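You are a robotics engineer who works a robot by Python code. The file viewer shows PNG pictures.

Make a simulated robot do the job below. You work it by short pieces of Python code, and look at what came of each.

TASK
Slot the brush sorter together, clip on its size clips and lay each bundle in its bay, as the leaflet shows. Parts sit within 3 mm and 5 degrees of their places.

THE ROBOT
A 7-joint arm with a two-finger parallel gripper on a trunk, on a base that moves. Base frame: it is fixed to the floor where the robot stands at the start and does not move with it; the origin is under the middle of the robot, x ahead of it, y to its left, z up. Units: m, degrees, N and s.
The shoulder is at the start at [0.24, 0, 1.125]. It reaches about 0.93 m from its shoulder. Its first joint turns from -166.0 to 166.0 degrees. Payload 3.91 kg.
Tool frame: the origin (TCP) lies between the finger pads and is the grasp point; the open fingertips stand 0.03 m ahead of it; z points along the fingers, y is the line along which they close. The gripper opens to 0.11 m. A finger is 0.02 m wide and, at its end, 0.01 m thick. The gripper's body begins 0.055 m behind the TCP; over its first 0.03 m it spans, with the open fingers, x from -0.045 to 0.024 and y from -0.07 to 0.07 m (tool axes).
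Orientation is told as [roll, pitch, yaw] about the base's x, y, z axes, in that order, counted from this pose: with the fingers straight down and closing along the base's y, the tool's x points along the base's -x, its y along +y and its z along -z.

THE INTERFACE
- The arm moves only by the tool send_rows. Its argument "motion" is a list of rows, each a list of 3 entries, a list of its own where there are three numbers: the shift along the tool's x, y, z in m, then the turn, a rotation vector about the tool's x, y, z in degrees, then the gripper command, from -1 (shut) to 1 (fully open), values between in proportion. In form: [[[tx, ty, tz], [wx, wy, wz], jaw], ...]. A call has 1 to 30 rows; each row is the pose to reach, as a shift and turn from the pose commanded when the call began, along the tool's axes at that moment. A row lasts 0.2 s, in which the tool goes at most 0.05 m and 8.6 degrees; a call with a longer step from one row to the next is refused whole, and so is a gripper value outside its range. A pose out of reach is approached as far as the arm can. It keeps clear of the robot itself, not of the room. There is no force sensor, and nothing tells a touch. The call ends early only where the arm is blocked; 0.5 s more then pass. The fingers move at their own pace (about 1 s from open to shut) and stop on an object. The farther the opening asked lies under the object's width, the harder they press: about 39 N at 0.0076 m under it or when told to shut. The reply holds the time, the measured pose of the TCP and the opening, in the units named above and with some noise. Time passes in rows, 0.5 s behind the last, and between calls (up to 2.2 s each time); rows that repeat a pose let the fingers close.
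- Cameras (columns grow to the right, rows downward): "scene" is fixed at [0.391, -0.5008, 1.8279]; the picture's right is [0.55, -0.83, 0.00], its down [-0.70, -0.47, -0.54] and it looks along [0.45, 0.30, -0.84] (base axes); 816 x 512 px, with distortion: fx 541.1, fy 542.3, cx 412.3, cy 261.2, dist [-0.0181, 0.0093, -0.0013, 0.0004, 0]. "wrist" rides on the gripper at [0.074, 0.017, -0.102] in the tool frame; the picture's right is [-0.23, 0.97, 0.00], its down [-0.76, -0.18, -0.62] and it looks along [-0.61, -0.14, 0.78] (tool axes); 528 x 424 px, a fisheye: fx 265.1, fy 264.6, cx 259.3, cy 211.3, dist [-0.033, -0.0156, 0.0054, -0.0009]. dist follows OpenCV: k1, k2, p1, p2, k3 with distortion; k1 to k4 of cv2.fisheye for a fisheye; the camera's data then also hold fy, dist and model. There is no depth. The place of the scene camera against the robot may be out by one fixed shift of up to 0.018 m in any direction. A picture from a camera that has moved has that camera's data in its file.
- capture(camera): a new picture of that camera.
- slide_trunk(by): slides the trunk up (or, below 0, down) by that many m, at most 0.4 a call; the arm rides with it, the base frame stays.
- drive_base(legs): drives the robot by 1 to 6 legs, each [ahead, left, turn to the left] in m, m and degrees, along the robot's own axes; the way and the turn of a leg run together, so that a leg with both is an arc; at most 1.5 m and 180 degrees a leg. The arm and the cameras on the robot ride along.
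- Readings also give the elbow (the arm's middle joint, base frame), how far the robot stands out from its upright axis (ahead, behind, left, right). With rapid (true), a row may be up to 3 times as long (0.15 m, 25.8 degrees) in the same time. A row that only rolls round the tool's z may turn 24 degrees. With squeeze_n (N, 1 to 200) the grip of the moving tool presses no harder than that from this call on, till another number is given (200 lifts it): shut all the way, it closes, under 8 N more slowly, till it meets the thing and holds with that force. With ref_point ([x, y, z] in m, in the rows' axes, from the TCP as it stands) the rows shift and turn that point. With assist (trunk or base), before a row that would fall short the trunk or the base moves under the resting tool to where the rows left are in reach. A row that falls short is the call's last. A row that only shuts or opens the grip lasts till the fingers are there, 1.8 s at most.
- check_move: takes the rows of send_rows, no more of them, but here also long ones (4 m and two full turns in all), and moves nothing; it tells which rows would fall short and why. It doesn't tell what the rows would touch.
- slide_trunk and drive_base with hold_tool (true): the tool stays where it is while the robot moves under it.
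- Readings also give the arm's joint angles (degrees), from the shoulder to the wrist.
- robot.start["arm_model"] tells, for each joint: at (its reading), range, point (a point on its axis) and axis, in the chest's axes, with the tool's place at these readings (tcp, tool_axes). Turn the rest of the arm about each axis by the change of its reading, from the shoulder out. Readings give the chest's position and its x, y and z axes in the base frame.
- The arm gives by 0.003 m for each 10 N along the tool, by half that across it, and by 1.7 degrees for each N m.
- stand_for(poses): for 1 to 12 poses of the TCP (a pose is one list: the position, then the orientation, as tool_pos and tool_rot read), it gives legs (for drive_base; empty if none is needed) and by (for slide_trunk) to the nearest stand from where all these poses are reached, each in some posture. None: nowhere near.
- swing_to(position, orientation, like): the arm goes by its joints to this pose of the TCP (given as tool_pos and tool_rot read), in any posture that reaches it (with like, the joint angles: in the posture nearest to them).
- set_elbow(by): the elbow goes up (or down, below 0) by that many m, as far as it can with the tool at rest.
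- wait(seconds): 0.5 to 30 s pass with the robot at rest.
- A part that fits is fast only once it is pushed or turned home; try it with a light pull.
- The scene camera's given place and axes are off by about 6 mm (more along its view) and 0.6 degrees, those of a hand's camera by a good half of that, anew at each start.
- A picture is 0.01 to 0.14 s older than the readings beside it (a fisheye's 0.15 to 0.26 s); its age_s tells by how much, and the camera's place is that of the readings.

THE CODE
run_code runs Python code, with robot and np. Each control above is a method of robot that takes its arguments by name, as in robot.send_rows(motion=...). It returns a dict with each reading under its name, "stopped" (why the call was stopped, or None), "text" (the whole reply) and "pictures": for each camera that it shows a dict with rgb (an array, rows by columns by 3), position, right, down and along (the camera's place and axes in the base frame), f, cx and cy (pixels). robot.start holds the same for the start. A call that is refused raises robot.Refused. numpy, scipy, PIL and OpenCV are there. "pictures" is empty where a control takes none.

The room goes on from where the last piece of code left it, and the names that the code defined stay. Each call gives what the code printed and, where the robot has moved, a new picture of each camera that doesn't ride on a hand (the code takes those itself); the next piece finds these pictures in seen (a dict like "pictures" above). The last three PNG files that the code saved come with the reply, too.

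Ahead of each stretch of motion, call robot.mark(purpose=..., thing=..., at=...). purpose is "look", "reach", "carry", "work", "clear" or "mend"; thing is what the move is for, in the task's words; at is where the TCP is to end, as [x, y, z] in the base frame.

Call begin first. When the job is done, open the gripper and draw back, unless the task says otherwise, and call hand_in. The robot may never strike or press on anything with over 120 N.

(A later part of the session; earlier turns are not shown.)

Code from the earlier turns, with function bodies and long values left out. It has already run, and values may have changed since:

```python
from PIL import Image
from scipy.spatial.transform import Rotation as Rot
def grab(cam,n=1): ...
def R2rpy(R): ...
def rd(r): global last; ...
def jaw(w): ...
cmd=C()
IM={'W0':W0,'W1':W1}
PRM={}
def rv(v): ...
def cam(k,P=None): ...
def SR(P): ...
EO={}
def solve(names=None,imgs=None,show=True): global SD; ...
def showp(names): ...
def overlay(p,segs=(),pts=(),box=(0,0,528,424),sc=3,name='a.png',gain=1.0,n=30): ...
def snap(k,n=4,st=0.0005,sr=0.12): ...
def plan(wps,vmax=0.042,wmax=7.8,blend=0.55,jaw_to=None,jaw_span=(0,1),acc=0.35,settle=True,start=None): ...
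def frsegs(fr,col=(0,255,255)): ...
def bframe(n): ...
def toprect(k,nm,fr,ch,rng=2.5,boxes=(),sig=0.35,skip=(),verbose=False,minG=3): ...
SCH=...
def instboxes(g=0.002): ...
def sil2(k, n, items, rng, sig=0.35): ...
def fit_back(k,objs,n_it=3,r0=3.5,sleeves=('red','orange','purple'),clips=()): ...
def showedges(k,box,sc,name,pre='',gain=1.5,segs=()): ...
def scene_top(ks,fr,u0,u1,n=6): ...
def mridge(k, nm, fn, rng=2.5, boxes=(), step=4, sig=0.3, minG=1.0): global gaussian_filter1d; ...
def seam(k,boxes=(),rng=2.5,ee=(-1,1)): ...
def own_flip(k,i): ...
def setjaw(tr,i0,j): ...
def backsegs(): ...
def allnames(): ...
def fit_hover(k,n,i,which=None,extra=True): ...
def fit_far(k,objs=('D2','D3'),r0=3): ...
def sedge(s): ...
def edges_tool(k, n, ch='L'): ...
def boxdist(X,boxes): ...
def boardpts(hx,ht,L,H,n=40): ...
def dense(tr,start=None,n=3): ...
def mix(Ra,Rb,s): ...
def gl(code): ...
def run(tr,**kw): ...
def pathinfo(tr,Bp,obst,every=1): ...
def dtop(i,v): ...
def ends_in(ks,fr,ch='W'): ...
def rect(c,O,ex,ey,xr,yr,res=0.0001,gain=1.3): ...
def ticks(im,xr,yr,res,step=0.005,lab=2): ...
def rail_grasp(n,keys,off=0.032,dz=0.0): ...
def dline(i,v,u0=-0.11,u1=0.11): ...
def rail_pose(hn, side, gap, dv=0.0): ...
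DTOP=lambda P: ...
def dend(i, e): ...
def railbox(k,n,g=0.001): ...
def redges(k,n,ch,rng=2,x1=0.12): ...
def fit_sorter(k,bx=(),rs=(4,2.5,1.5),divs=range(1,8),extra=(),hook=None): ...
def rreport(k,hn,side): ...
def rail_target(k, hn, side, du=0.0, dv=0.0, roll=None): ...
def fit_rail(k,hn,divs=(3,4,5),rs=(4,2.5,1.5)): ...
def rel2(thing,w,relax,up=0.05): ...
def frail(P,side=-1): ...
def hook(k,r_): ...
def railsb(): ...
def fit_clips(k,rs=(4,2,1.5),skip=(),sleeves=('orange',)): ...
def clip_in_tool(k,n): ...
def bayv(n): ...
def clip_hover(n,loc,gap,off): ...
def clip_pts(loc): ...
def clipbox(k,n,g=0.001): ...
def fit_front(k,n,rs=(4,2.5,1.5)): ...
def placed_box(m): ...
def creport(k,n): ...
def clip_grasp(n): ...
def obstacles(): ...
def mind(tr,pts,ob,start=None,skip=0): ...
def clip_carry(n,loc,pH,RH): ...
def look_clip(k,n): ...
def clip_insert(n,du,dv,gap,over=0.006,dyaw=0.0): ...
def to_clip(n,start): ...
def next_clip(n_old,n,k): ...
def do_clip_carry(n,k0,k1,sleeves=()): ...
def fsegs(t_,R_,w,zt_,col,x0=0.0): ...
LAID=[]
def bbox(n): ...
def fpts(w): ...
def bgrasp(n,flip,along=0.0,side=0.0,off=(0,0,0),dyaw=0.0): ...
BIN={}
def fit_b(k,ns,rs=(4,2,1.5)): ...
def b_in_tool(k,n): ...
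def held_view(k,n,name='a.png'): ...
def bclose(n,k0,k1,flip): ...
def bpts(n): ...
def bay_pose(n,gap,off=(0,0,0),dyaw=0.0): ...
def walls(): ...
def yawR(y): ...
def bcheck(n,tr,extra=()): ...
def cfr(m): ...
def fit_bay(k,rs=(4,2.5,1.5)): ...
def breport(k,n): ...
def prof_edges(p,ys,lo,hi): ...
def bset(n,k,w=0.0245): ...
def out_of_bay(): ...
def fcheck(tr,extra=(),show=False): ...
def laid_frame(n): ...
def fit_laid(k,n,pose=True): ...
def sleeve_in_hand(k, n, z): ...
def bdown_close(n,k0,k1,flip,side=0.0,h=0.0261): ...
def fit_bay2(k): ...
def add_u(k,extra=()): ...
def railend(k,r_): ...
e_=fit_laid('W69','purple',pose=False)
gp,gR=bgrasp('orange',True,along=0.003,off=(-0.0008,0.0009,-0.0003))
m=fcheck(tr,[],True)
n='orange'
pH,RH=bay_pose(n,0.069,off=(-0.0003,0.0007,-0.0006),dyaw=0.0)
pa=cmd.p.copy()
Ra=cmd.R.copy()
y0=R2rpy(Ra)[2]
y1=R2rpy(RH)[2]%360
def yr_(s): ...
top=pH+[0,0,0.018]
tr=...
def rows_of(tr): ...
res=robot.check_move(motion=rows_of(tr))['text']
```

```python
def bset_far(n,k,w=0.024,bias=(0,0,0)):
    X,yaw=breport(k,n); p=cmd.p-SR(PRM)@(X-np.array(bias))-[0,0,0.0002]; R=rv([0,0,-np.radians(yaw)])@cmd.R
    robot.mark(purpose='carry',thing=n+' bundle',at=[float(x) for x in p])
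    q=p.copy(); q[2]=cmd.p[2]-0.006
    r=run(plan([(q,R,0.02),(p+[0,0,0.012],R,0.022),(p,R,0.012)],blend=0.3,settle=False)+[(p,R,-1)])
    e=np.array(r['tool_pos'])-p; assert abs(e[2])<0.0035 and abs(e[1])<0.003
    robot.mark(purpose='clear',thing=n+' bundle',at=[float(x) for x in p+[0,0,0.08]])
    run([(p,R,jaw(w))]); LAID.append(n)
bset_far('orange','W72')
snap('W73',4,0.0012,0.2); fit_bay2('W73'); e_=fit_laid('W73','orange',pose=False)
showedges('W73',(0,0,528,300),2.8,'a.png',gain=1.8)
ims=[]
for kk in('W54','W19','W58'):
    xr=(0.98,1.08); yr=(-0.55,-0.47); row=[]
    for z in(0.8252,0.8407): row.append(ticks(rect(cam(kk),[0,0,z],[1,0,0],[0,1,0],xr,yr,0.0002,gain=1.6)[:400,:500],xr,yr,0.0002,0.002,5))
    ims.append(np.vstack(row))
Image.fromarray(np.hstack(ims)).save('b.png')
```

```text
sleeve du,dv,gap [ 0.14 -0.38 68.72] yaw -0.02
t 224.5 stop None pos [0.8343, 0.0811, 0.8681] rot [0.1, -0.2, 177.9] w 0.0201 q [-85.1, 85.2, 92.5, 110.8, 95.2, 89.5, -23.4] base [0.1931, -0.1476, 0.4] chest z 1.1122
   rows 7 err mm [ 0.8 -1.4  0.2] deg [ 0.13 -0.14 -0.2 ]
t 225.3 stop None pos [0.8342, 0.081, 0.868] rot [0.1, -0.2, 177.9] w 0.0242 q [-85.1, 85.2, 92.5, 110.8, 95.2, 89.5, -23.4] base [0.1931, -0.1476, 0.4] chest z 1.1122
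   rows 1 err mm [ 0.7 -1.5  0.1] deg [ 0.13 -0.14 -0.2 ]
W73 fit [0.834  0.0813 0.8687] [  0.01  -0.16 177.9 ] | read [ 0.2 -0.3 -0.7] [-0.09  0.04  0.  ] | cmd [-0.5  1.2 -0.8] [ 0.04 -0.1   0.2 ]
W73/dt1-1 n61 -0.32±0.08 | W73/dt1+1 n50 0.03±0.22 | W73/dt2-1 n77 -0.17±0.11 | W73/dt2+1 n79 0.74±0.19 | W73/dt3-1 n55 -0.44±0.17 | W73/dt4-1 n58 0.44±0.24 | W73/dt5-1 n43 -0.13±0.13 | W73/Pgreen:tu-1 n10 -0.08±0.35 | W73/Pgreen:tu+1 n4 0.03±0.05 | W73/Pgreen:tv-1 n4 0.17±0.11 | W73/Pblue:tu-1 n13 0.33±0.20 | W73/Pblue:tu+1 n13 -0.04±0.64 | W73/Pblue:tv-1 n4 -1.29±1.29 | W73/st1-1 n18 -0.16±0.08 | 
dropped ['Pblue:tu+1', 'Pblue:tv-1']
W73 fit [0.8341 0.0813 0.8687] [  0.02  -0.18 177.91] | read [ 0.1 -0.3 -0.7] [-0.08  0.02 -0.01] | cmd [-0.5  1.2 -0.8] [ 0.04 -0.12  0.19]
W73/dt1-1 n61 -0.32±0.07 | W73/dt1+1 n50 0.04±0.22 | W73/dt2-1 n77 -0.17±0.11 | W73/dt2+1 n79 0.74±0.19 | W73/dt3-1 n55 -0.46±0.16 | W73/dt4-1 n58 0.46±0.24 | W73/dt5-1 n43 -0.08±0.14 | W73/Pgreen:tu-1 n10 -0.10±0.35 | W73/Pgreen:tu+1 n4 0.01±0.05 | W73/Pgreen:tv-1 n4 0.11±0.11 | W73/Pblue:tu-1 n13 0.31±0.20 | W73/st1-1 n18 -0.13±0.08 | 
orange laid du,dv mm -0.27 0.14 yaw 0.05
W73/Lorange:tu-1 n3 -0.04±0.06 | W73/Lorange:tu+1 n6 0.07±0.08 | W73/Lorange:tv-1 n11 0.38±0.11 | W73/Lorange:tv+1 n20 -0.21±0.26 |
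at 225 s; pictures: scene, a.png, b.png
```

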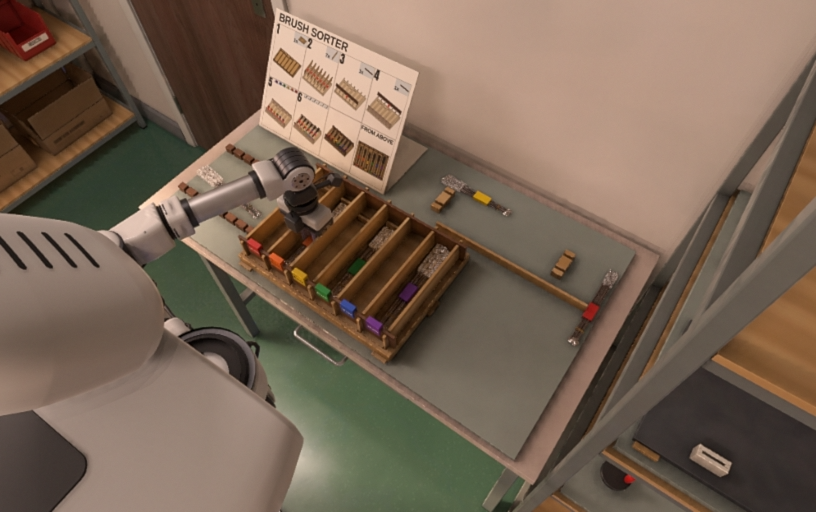

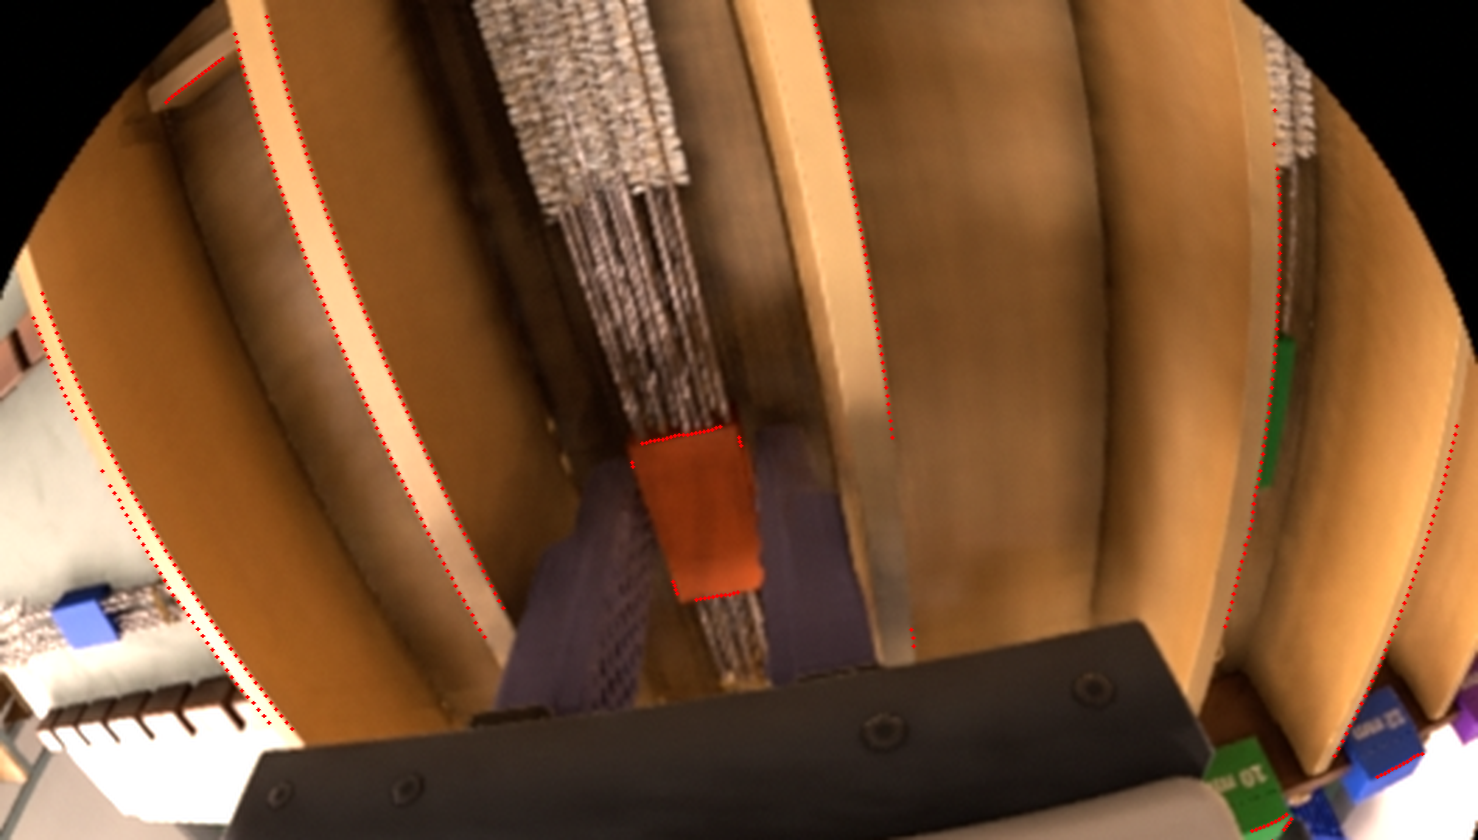

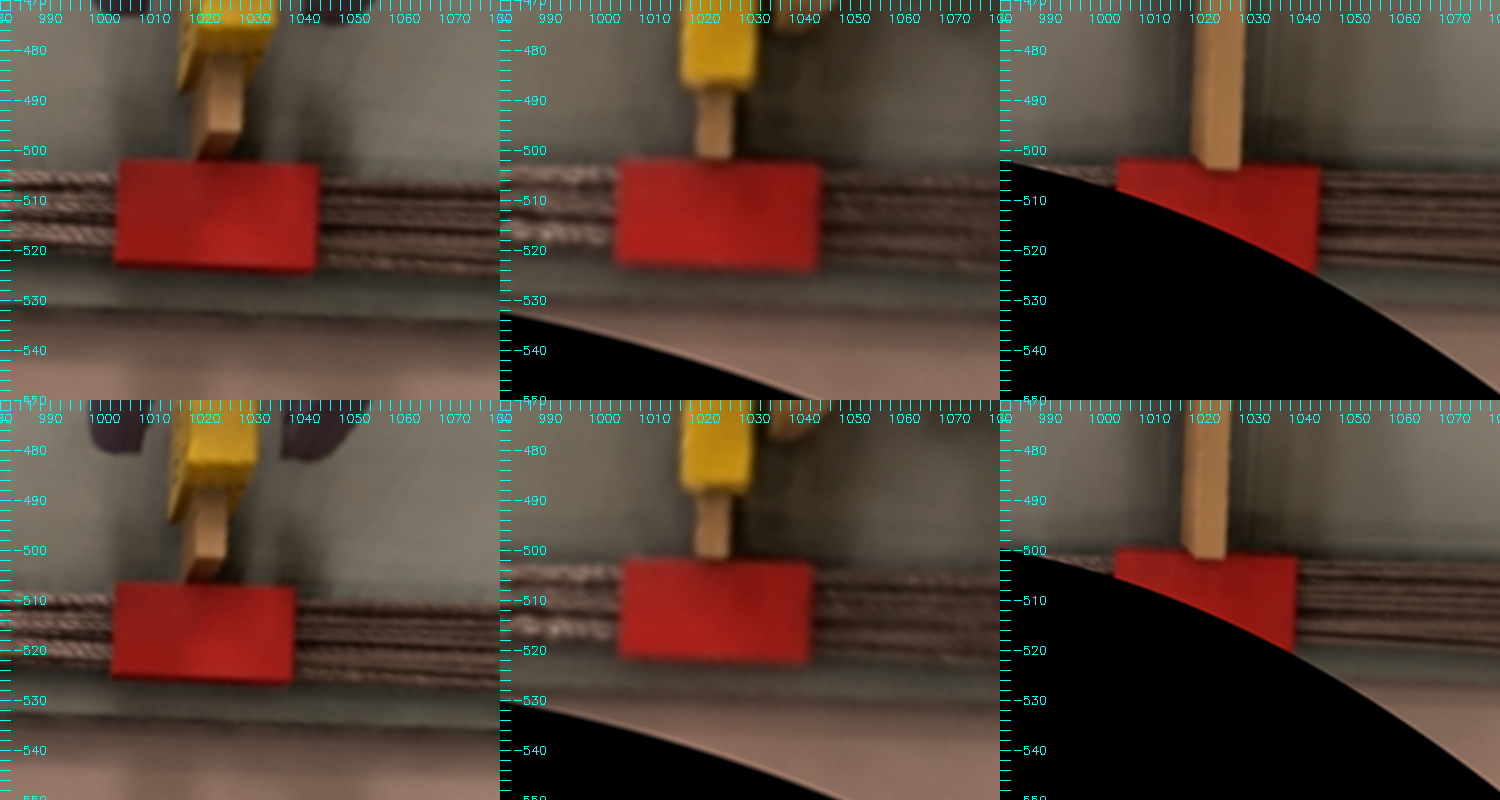

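```python
STRIP=(np.array([1.0217,-0.5015,0.8283])+rv([0,0,PRM['c_a']])@[0.187,0,0],rv([0,0,PRM['c_a']]),np.array([0.187,0.0032,0.0125]))
gp,gR=bgrasp('red',True,along=0.0152,side=-0.0007,off=(-0.0006,0.0011,-0.0006))
d_=gp-cmd.p; d_[2]=0; d_/=np.linalg.norm(d_)
tr=plan(out_of_bay()+[(cmd.p+d_*0.035+[0,0,0.085],cmd.R),(np.r_[(gp-d_*0.2)[:2],0.953],gR),(gp-d_*0.03+[0,0,0.08],gR),(gp+[0,0,0.05],gR),(gp,gR,0.018)])
tr=setjaw(tr,4,jaw(0.030))
m=fcheck(tr,[STRIP],True); assert m>0.0005
res=robot.check_move(motion=rows_of(tr))['text']; print(res); assert 'every row' in res
robot.mark(purpose='reach',thing='red bundle',at=[float(x) for x in gp])
run(tr); snap('W74',4,0.0012,0.2); fit_b('W74',['red'])
print(b_in_tool('W74','red'))
overlay(cam('W74'),frsegs(bframe('red'))+frsegs(lambda P:STRIP),sc=2.5,name='a.png',gain=1.3,n=100)
```

```text
[0.8335 0.0825 0.879 ] [ -0.   -0.1 178.1] 24.0 0.0008
[0.8336 0.0823 0.9029] [ -0.   -0.1 178.1] 24.0 0.0009
[0.8359 0.0756 0.9361] [ -0.   -0.1 178.1] 24.0 0.0051
[0.8453 0.0482 0.9507] [ -0.   -0.1 178.1] 24.0 0.0221
[0.8581 0.011  0.9529] [ -0.   -0.1 178.1] 30.0 0.0325
[ 0.8711 -0.0269  0.9529] [ -0.   -0.1 178.1] 30.0 0.034
[ 0.8841 -0.0649  0.953 ] [ -0.  -0. 178.] 30.0 0.0341
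[ 0.8971 -0.1028  0.953 ] [ -0.  -0. 178.] 30.0 0.0341
[ 0.9101 -0.1407  0.953 ] [ -0.  -0. 178.] 30.0 0.0342
[ 0.9232 -0.1786  0.953 ] [ -0.  -0. 178.] 30.0 0.0343
[ 0.9362 -0.2165  0.953 ] [ -0.  -0. 178.] 30.0 0.0343
[ 0.9492 -0.2544  0.953 ] [ -0.   -0.  177.9] 30.0 0.0343
[ 0.9622 -0.2923  0.9529] [ -0.   -0.  177.9] 30.0 0.0383
[ 0.9751 -0.33    0.9506] [ -0.   -0.  177.9] 30.0 0.0605
[ 0.988  -0.3674  0.9444] [ -0.   -0.  177.9] 30.0 0.0829
[ 1.0008 -0.4047  0.9371] [ -0.   -0.  177.9] 30.0 0.0726
[ 1.0135 -0.4419  0.9297] [  0.    0.  177.9] 30.0 0.0644
[ 1.0257 -0.4774  0.919 ] [  0.    0.  177.9] 30.0 0.0538
[ 1.0347 -0.5035  0.8983] [  0.    0.  177.9] 30.0 0.033
[ 1.0377 -0.5124  0.8779] [  0.    0.  177.9] 30.0 0.013
[ 1.0379 -0.5129  0.8605] [  0.    0.  177.9] 30.0 0.0034
[ 1.0379 -0.5129  0.8485] [  0.    0.  177.9] 30.0 0.0034
[ 1.0379 -0.5129  0.8425] [  0.    0.  177.9] 30.0 0.0034
[ 1.0379 -0.5129  0.8414] [  0.    0.  177.9] 30.0 0.0034
[ 1.0379 -0.5129  0.8414] [  0.    0.  177.9] 30.0 0.0034
every row is in reach
t 230.5 stop None pos [1.0379, -0.5132, 0.8432] rot [0.0, 0.0, 177.9] w 0.0299 q [14.8, 85.5, 92.8, 32.9, 90.0, 84.7, -45.3] base [0.1931, -0.1476, 0.4] chest z 1.1094
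   rows 25 err mm [-0.  -0.3  1.8] deg [0.   0.   0.01]
W74 fit [ 1.0392 -0.5134  0.8415] [  0.17   0.09 177.93] | read [-1.3  0.2  1.7] [ 0.17  0.09 -0.03] | cmd [-1.3  0.5 -0.1] [ 0.17  0.09 -0.04]
W74/red:tu-1 n2 0.31±0.02 | W74/red:tu+1 n31 -0.23±0.33 | W74/red:tv-1 n13 0.00±0.06 | W74/red:tv+1 n18 -0.04±0.17 | 
(array([-0.0159, -0.0001,  0.0163]), np.float64(-180.03679112083762), np.float64(0.02557439973897535))
at 231 s; pictures: scene, a.png
```

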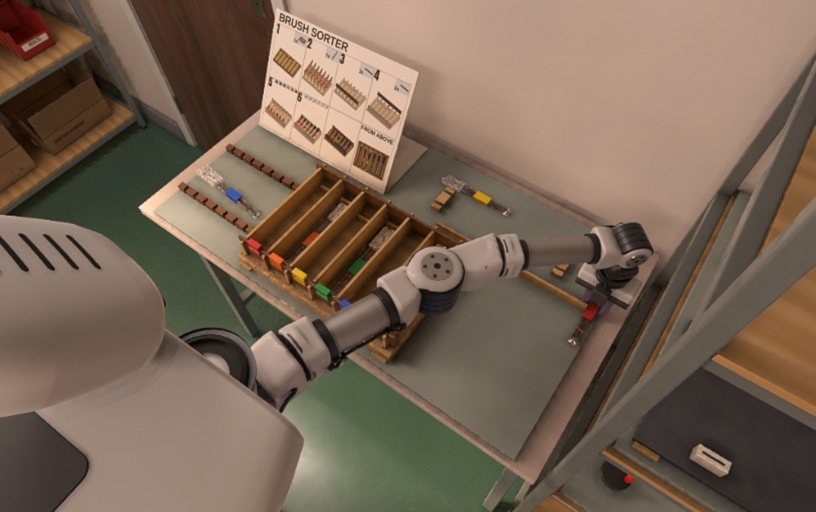

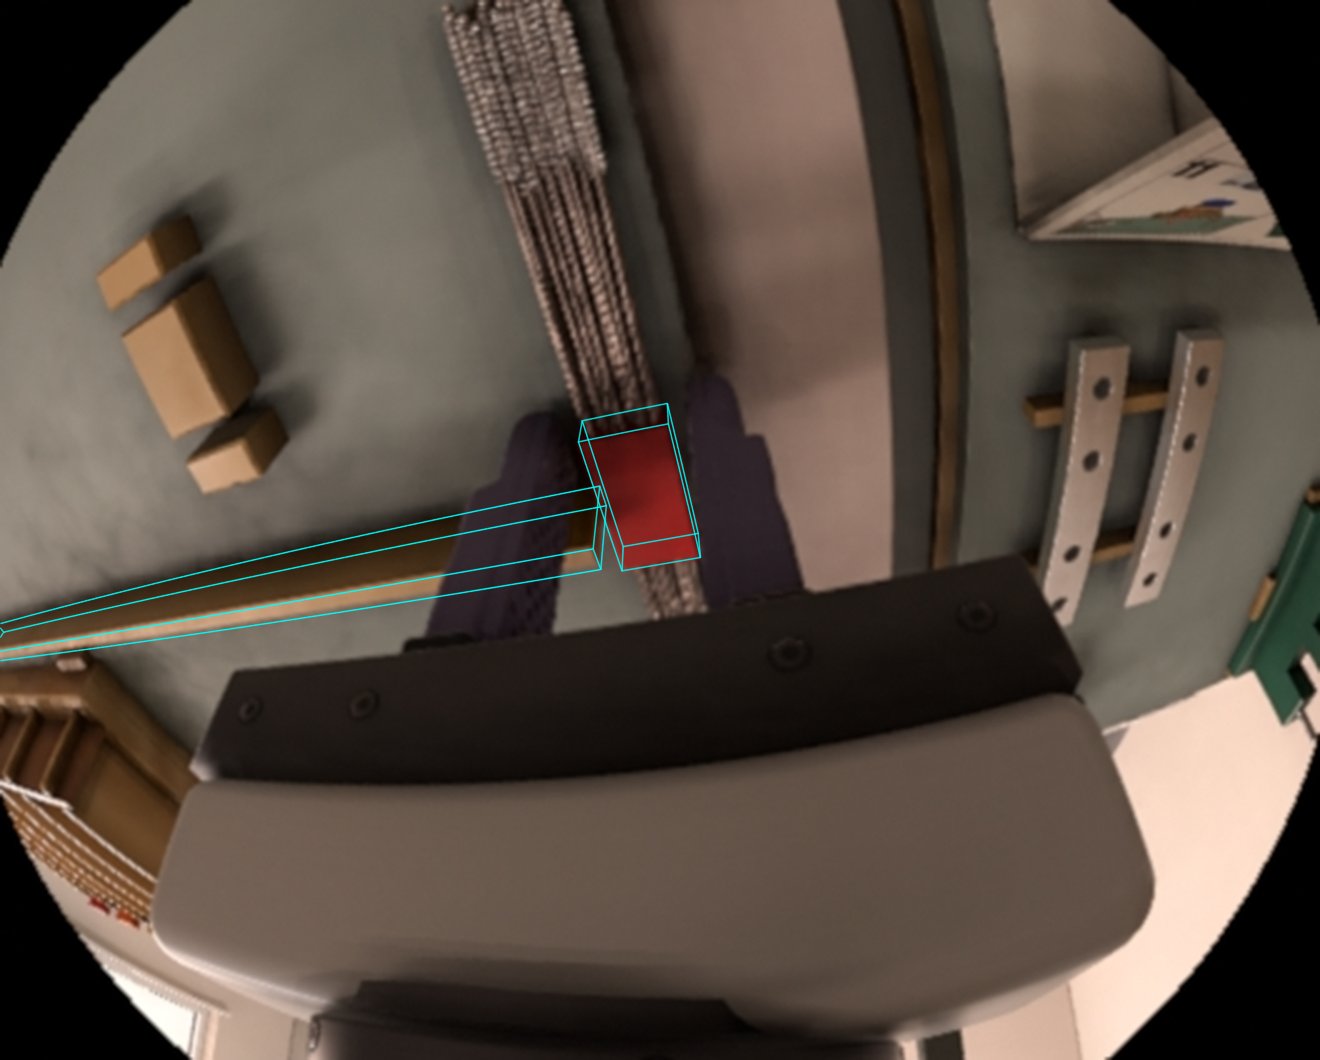

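```python
bclose('red','W74','W75',True); n='red'
assert 0.018<last['width']<0.022
BIN[n]['loc'][0]=sleeve_in_hand('W75',n,BIN[n]['loc'][2])
pH,RH=bay_pose(n,0.005,off=(-0.0003,0.0010,-0.0006),dyaw=0.1); top=pH.copy(); top[2]=0.95
pa=cmd.p.copy(); Ra=cmd.R.copy(); d_=pH-pa; d_[2]=0; d_/=np.linalg.norm(d_)
tr=plan([(pa+[0,-0.003,0.015],Ra,0.025),(pa+[0,-0.004,0.062],Ra),(np.r_[(pa+d_*0.10)[:2],0.945],RH),(np.r_[(pa+d_*0.22)[:2],0.955],RH,0.047),(top+[0,0,0.008],RH,0.047),(top-[0,0,0.03],RH,0.02),(pH,RH,0.02)])
print(len(tr),bcheck(n,tr,[STRIP]))
```

```text
in tool [-15.89  -0.13  16.3 ] da -180.04 h 0.0256
t 231.3 stop None pos [1.0379, -0.5131, 0.8432] rot [-0.1, 0.0, 177.9] w 0.0195 q [14.8, 85.5, 92.8, 32.9, 90.1, 84.7, -45.3] base [0.1931, -0.1476, 0.4] chest z 1.1094
   rows 1 err mm [-0.  -0.2  1.8] deg [-0.1   0.    0.01]
sleeve x mm -16.03 {-1: np.float64(-0.2912760887684878), 1: np.float64(0.29125944974845114)}
[ 1.038 -0.514  0.852] [ -0.   -0.  177.9] 0.0001 0.0035
[ 1.038 -0.515  0.875] [ -0.   -0.  177.9] 0.0009 0.0034
[ 1.034 -0.501  0.906] [ -0.   -0.  177.9] 0.019 0.0201
[ 1.024 -0.467  0.924] [ -0.  -0. 178.] 0.0455 0.0465
[ 1.014 -0.429  0.938] [ -0.   -0.1 178.1] 0.0624 0.0636
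[ 1.002 -0.387  0.947] [ -0.   -0.1 178.2] 0.075 0.0761
[ 0.989 -0.343  0.951] [ -0.   -0.1 178.2] 0.0822 0.0846
[ 0.976 -0.298  0.954] [ -0.   -0.1 178.2] 0.0665 0.0599
[ 0.964 -0.253  0.955] [ -0.   -0.1 178.2] 0.038 0.0373
[ 0.951 -0.207  0.956] [ -0.   -0.1 178.2] 0.0358 0.0368
[ 0.938 -0.162  0.956] [ -0.   -0.1 178.2] 0.0361 0.037
[ 0.925 -0.117  0.956] [ -0.   -0.1 178.2] 0.0362 0.0374
[ 0.912 -0.072  0.957] [ -0.   -0.1 178.2] 0.0367 0.0376
[ 0.899 -0.027  0.957] [ -0.   -0.1 178.2] 0.0369 0.0378
[0.886 0.018 0.957] [ -0.   -0.1 178.2] 0.037 0.0382
[0.873 0.063 0.957] [ -0.   -0.1 178.2] 0.0373 0.0384
[0.861 0.108 0.957] [ -0.   -0.1 178.2] 0.0319 0.0385
[0.852 0.139 0.952] [ -0.   -0.1 178.2] 0.0228 0.0328
[0.85  0.146 0.935] [ -0.   -0.1 178.2] 0.006 0.0172
[0.85  0.146 0.915] [ -0.   -0.1 178.2] 0.0032 0.0071
[0.85  0.146 0.895] [ -0.   -0.1 178.2] 0.0032 0.005
[0.85  0.146 0.881] [ -0.   -0.1 178.2] 0.0032 0.0026
[0.85  0.146 0.874] [ -0.   -0.1 178.2] 0.0038 0.0027
[0.85  0.146 0.873] [ -0.   -0.1 178.2] 0.0038 0.0027
[0.85  0.146 0.872] [ -0.   -0.1 178.2] 0.0038 0.0027
25 (np.float64(0.0001383321970842553), np.float64(0.002644110368047448))
at 231 s; pictures: scene, a.png
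```

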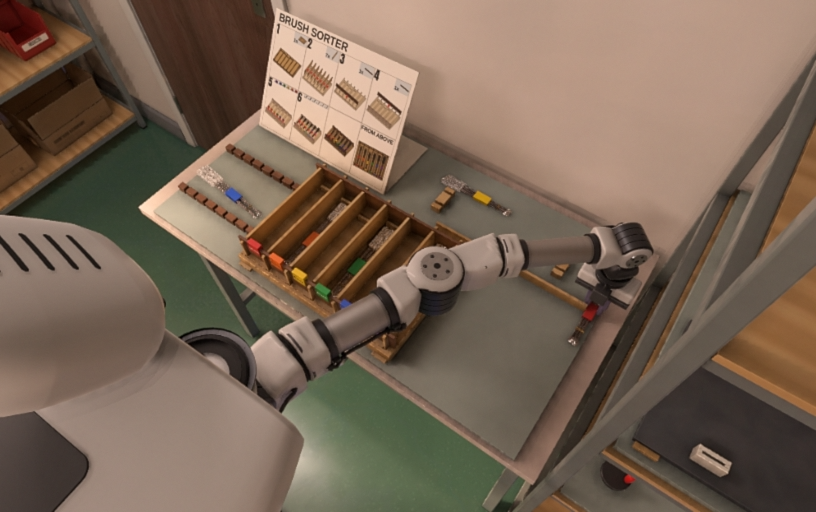

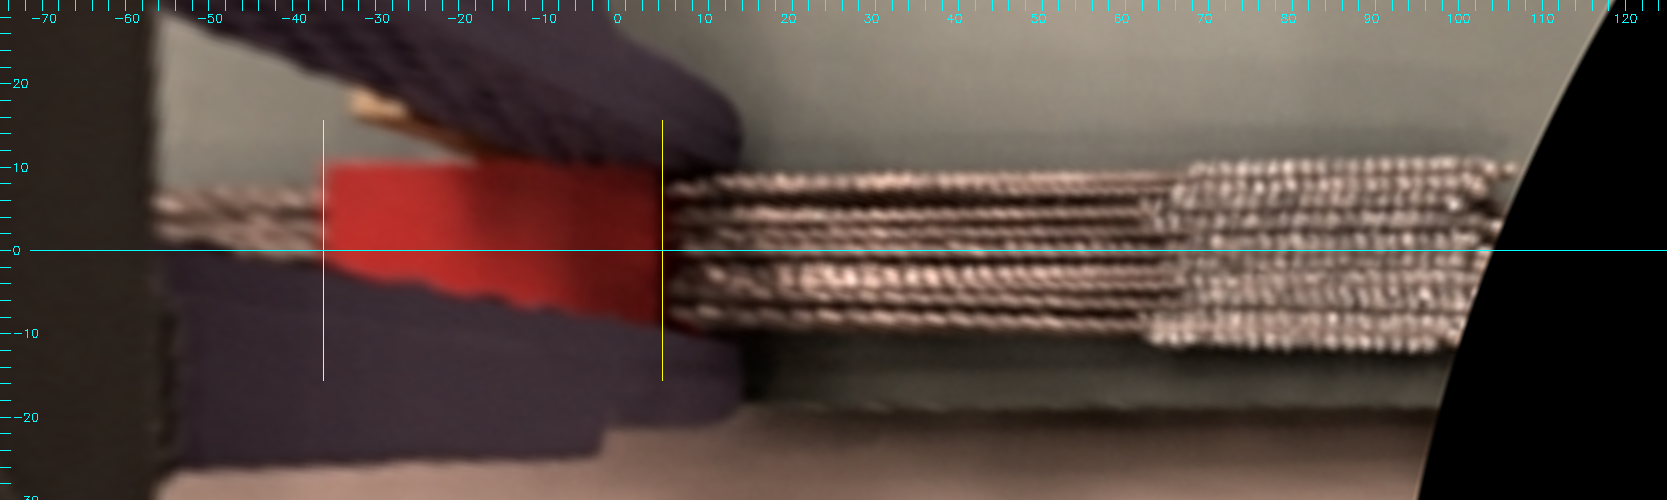

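```python
tr=plan([(pa+[0,-0.004,0.012],Ra,0.02),(pa+[0,-0.005,0.065],Ra),(np.r_[(pa+d_*0.10)[:2],0.945],RH),(np.r_[(pa+d_*0.22)[:2],0.955],RH),(top+[0,0,0.008],RH),(top-[0,0,0.03],RH,0.02),(pH,RH,0.02)])
print(len(tr)); assert len(tr)<=30
robot.mark(purpose='carry',thing='red bundle',at=[float(x) for x in pH])
run(tr); snap('W76',6,0.0012,0.2); fit_bay2('W76'); sleeve_in_hand('W76',n,BIN[n]['loc'][2]); breport('W76',n); showedges('W76',(0,0,528,300),2.8,'a.png',gain=1.6)
held_view('W76',n,'b.png')
```

```text
27
t 236.8 stop None pos [0.8505, 0.1458, 0.8732] rot [0.0, 0.0, 177.9] w 0.0193 q [-85.3, 86.0, 91.0, 100.8, 94.0, 89.8, -13.1] base [0.1931, -0.1476, 0.4] chest z 1.1058
   rows 27 err mm [ 0.6 -0.1  0.7] deg [ 0.03  0.06 -0.28]
W76 fit [0.8497 0.1453 0.8736] [  0.01   0.05 177.98] | read [ 0.8  0.5 -0.4] [ 0.01  0.05 -0.08] | cmd [ 0.2  0.5 -1.2] [0.05 0.11 0.2 ]
W76/dt1-1 n74 -0.60±0.20 | W76/dt1+1 n63 0.45±0.38 | W76/dt2-1 n69 0.20±0.27 | W76/dt3-1 n68 -0.28±0.09 | W76/dt4-1 n49 0.22±0.10 | W76/Pyellow:tu-1 n3 0.71±0.12 | W76/Pyellow:tv-1 n4 0.04±0.03 | W76/Pgreen:tu-1 n11 -0.01±0.19 | W76/Pgreen:tu+1 n13 0.11±0.21 | W76/Pgreen:tv-1 n4 0.17±0.90 | W76/Pblue:tu-1 n2 0.17±0.02 | W76/Pblue:tu+1 n5 -0.70±0.05 | 
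dropped ['Pgreen:tv-1']
W76 fit [0.8497 0.1453 0.8736] [  0.01   0.05 177.98] | read [ 0.8  0.5 -0.4] [ 0.01  0.05 -0.08] | cmd [ 0.3  0.5 -1.2] [0.04 0.12 0.2 ]
W76/dt1-1 n74 -0.60±0.20 | W76/dt1+1 n63 0.45±0.38 | W76/dt2-1 n69 0.21±0.27 | W76/dt3-1 n68 -0.28±0.09 | W76/dt4-1 n49 0.21±0.10 | W76/Pyellow:tu-1 n3 0.72±0.12 | W76/Pyellow:tv-1 n4 0.05±0.03 | W76/Pgreen:tu-1 n11 -0.00±0.19 | W76/Pgreen:tu+1 n13 0.12±0.21 | W76/Pblue:tu-1 n2 0.17±0.02 | W76/Pblue:tu+1 n5 -0.70±0.05 | 
sleeve x mm -15.96 {-1: np.float64(-0.2311790980242623), 1: np.float64(0.23290122429717525)}
sleeve du,dv,gap [-0.52  0.46  5.53] yaw -0.1
at 237 s; pictures: scene, a.png, b.png
```

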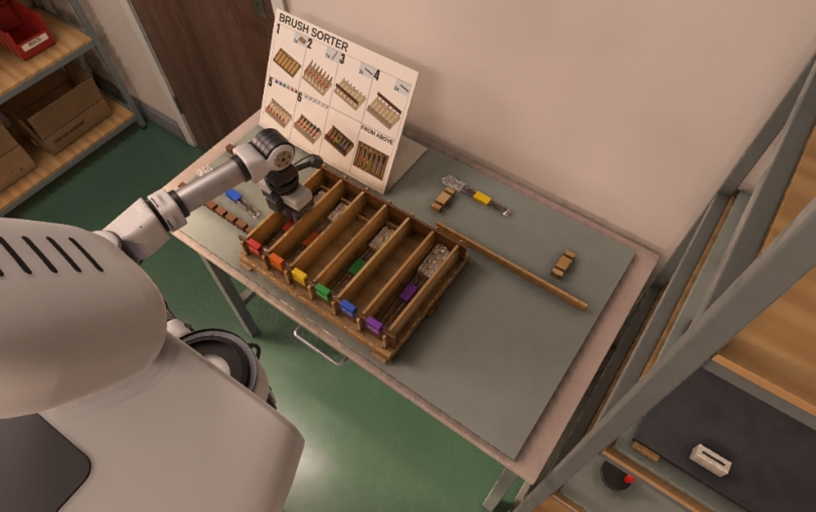

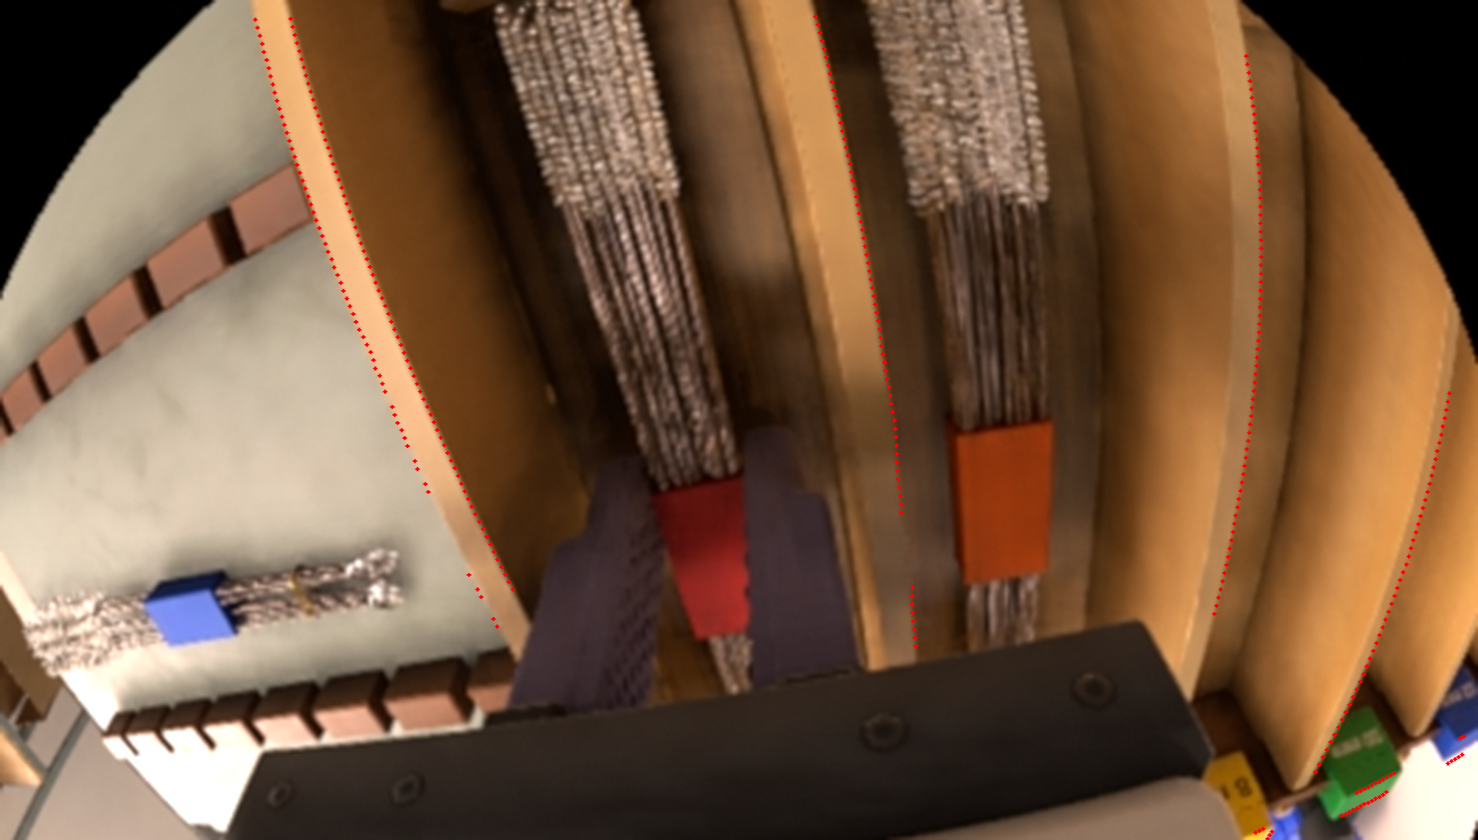

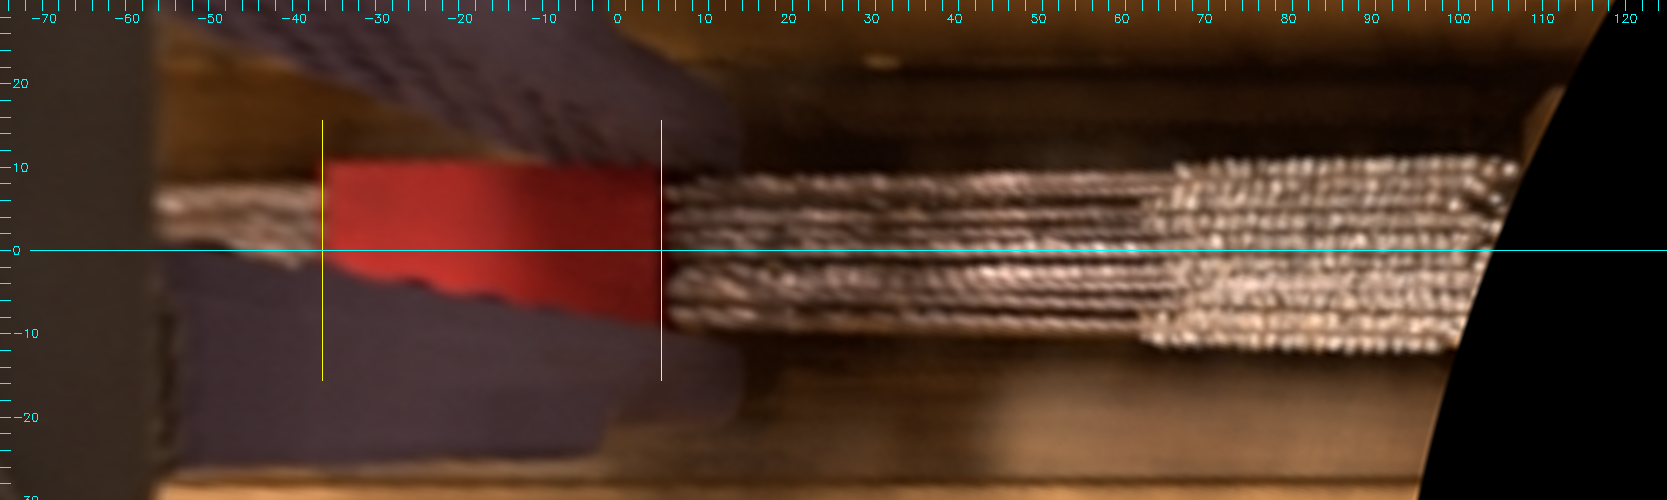

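```python
bset('red','W76',w=0.024)
snap('W77',4,0.0012,0.2); fit_bay2('W77'); e_=fit_laid('W77','red',pose=False); assert max(e_)<0.0022
for k in('W72','W73','W76','W77'): toprect(k,'blue',bframe('blue'),SCH['blue'],2.5,sig=0.6,boxes=instboxes(0.001))
nm=['blue'+s for s in('_x','_y','_a','_zt','_w')]; solve(nm,imgs=sorted({e[0] for e in EO if e[1].startswith('blue:')}),show=False); showp(nm)
gp,gR=bgrasp('blue',False,along=0.003,off=(-0.0005,0.0008,-0.0007))
Ra=cmd.R.copy()
tr=plan(out_of_bay()+[(cmd.p+[0,0.02,0.085],mix(Ra,gR,0.15)),(gp+[0,-0.06,0.10],mix(Ra,gR,0.72)),(gp+[0,-0.003,0.05],gR),(gp,gR,0.018)],wmax=8.3)
tr=setjaw(tr,5,jaw(0.032))
m=fcheck(tr,[],True); assert m>0.0005
ims=[ticks(rect(cam(k),[0,0,0.838],[1,0,0],[0,1,0],(0.75,0.97),(0.2,0.5),0.0004,gain=1.2)[:750,:550],(0.75,0.97),(0.2,0.5),0.0004,0.01,2) for k in('W76','W5')]
Image.fromarray(np.hstack(ims)).save('a.png')
```

```text
sleeve du,dv,gap [-0.52  0.46  5.53] yaw -0.1
t 237.4 stop None pos [0.8504, 0.1452, 0.8682] rot [0.0, 0.0, 178.3] w 0.0193 q [-85.1, 85.8, 91.3, 100.7, 94.4, 89.5, -13.6] base [0.1931, -0.1476, 0.4] chest z 1.106
   rows 2 err mm [-0.  -0.2  1.7] deg [0.03 0.06 0.03]
t 238.2 stop None pos [0.8504, 0.1452, 0.8682] rot [0.0, 0.0, 178.3] w 0.0237 q [-85.1, 85.8, 91.3, 100.7, 94.4, 89.5, -13.7] base [0.1931, -0.1476, 0.4] chest z 1.1059
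   rows 1 err mm [-0.  -0.2  1.7] deg [0.03 0.06 0.03]
W77 fit [0.8503 0.1443 0.8684] [ -0.03   0.1  178.46] | read [ 0.1  0.9 -0.2] [-0.03  0.1  -0.16] | cmd [ 0.1  1.1 -1.8] [-0.    0.16 -0.18]
W77/dt1-1 n77 -0.64±0.22 | W77/dt1+1 n59 0.42±0.36 | W77/dt2-1 n60 0.20±0.23 | W77/dt3-1 n67 -0.27±0.10 | W77/dt4-1 n48 0.22±0.10 | W77/Pyellow:tv-1 n3 0.19±0.06 | W77/Pgreen:tu-1 n11 0.10±0.21 | W77/Pgreen:tu+1 n13 0.44±0.32 | W77/Pgreen:tv-1 n4 -0.50±0.93 | W77/Pblue:tu+1 n3 -0.64±0.03 | 
dropped ['Pgreen:tv-1']
W77 fit [0.8503 0.1443 0.8684] [ -0.03   0.08 178.46] | read [ 0.1  0.9 -0.2] [-0.03  0.09 -0.16] | cmd [ 0.1  1.1 -1.8] [ 0.    0.15 -0.18]
W77/dt1-1 n77 -0.64±0.22 | W77/dt1+1 n59 0.43±0.36 | W77/dt2-1 n60 0.19±0.22 | W77/dt3-1 n67 -0.27±0.10 | W77/dt4-1 n48 0.25±0.10 | W77/Pyellow:tv-1 n3 0.14±0.06 | W77/Pgreen:tu-1 n11 0.10±0.21 | W77/Pgreen:tu+1 n13 0.43±0.32 | W77/Pblue:tu+1 n3 -0.65±0.03 | 
red laid du,dv mm 0.06 -0.41 yaw 0.47
W77/Lred:tu+1 n15 -0.02±0.09 | W77/Lred:tv-1 n7 -0.00±0.06 | W77/Lred:tv+1 n18 -0.06±0.11 | 
blue_x=841.80(0.09)  blue_y=340.89(0.22)  blue_a=82.88(0.47)  blue_zt=829.80(0.20)  blue_w=21.41(0.18)  
[0.8504 0.1454 0.8775] [ -0.   -0.1 178.3] 24.0 0.0013
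[0.8504 0.1455 0.9014] [ -0.   -0.1 178.2] 24.0 0.0013
[0.8504 0.1474 0.9339] [ -0.   -0.1 176.8] 24.0 0.0051
[0.8504 0.1555 0.9474] [ -0.   -0.1 171.1] 24.0 0.0194
[0.8501 0.1681 0.9504] [ -0.   -0.1 163.3] 24.0 0.0294
[0.849  0.1842 0.9499] [ -0.   -0.1 155.4] 32.0 0.0309
[0.8478 0.2015 0.9484] [ -0.   -0.1 147.5] 32.0 0.0294
[0.8465 0.2188 0.947 ] [ -0.   -0.  139.6] 32.0 0.0289
[0.8452 0.2361 0.9455] [ -0.   -0.  131.7] 32.0 0.0328
[0.844  0.2534 0.944 ] [  0.   -0.  123.8] 32.0 0.0451
[0.8427 0.2708 0.9422] [  0.   -0.  115.9] 32.0 0.0612
[0.8419 0.2879 0.9365] [  0.  -0. 108.] 32.0 0.0788
[0.8417 0.3048 0.9236] [  0.   -0.  100.1] 32.0 0.0968
[0.8417 0.3216 0.9088] [ 0.  -0.  92.3] 32.0 0.1146
[0.8417 0.3362 0.8937] [ 0.  -0.  85.5] 32.0 0.1241
[0.8417 0.3422 0.8773] [ 0. -0. 83.] 32.0 0.1334
[0.8417 0.3435 0.8603] [ 0.  -0.  82.9] 32.0 0.134
[0.8417 0.3442 0.8483] [ 0.   0.  82.9] 32.0 0.1337
[0.8417 0.3446 0.8424] [ 0.   0.  82.9] 32.0 0.1339
[0.8417 0.3447 0.8413] [ 0.   0.  82.9] 32.0 0.1341
[0.8417 0.3447 0.8413] [ 0.   0.  82.9] 32.0 0.1341
at 238 s; pictures: scene, a.png
```

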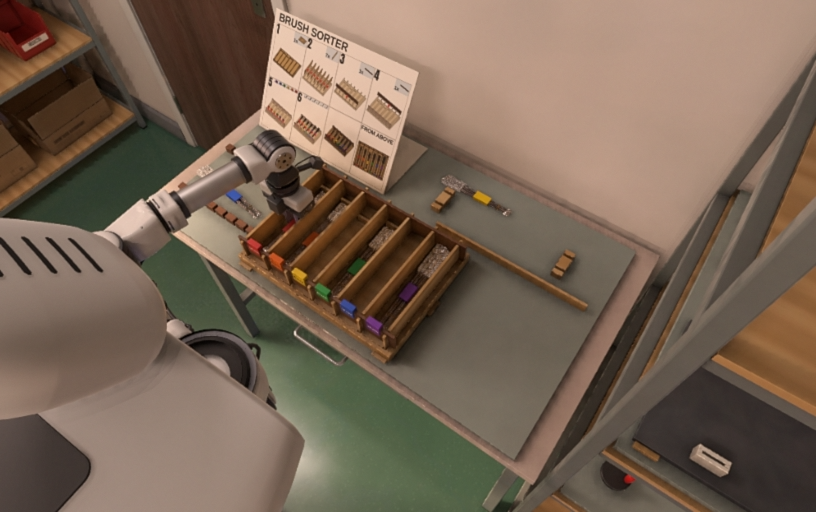

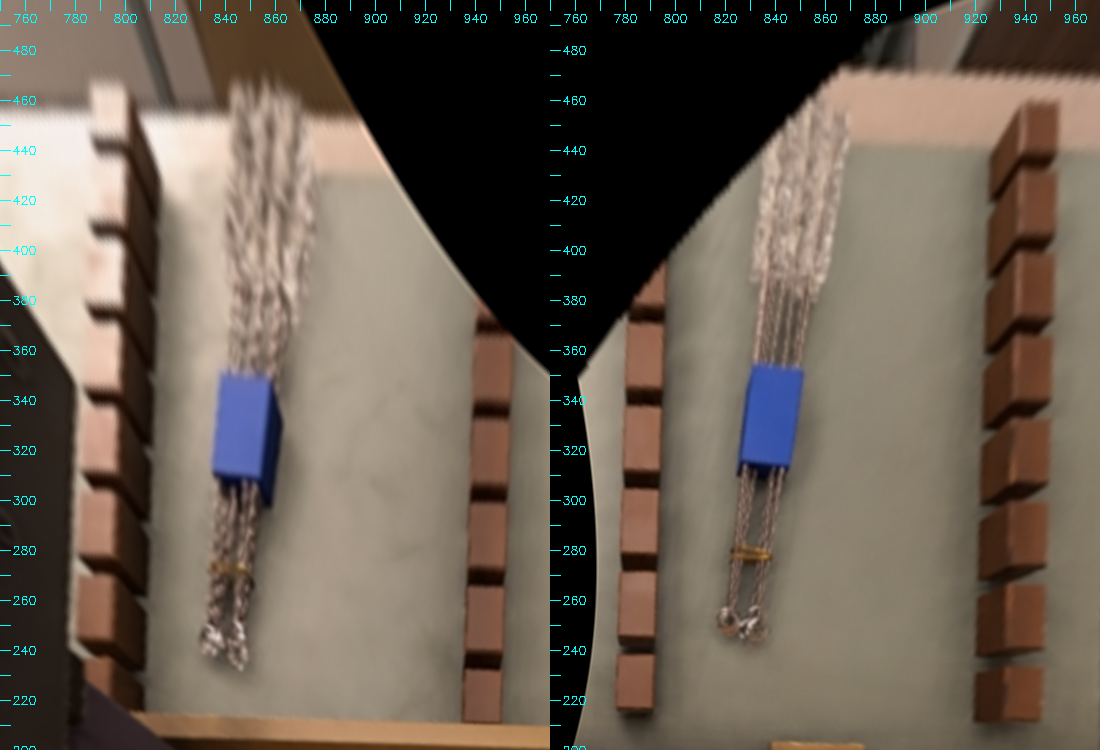

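```python
robot.mark(purpose='reach',thing='blue bundle',at=[float(x) for x in gp])
run(tr); snap('W78',4,0.0012,0.2); fit_b('W78',['blue'])
print(b_in_tool('W78','blue'))
overlay(cam('W78'),frsegs(bframe('blue')),sc=2,name='a.png',gain=1.2)
IM['S_78']=grab('scene',8)
```

```text
t 242.5 stop None pos [0.8428, 0.344, 0.8422] rot [-0.2, 0.1, 83.0] w 0.0315 q [-82.5, 84.7, 91.5, 64.9, 94.1, 86.4, 114.9] base [0.1931, -0.1476, 0.4] chest z 1.1059
   rows 21 err mm [ 1.1 -0.7  0.9] deg [-0.2   0.1   0.12]
W78 fit [0.842  0.3441 0.8415] [-0.12  0.24 82.98] | read [ 0.8 -0.1  0.7] [ 0.13 -0.09  0.02] | cmd [-0.4  0.6 -0.2] [ 0.25  0.09 -0.1 ]
W78/blue:tu-1 n36 -0.25±0.14 | W78/blue:tu+1 n28 0.29±0.16 | W78/blue:tv-1 n20 -0.14±0.08 | W78/blue:tv+1 n18 0.21±0.18 | 
(array([ 0.0031, -0.0001,  0.0117]), np.float64(-0.10134859889416248), np.float64(0.025557743720574178))
at 243 s; pictures: scene, a.png
```

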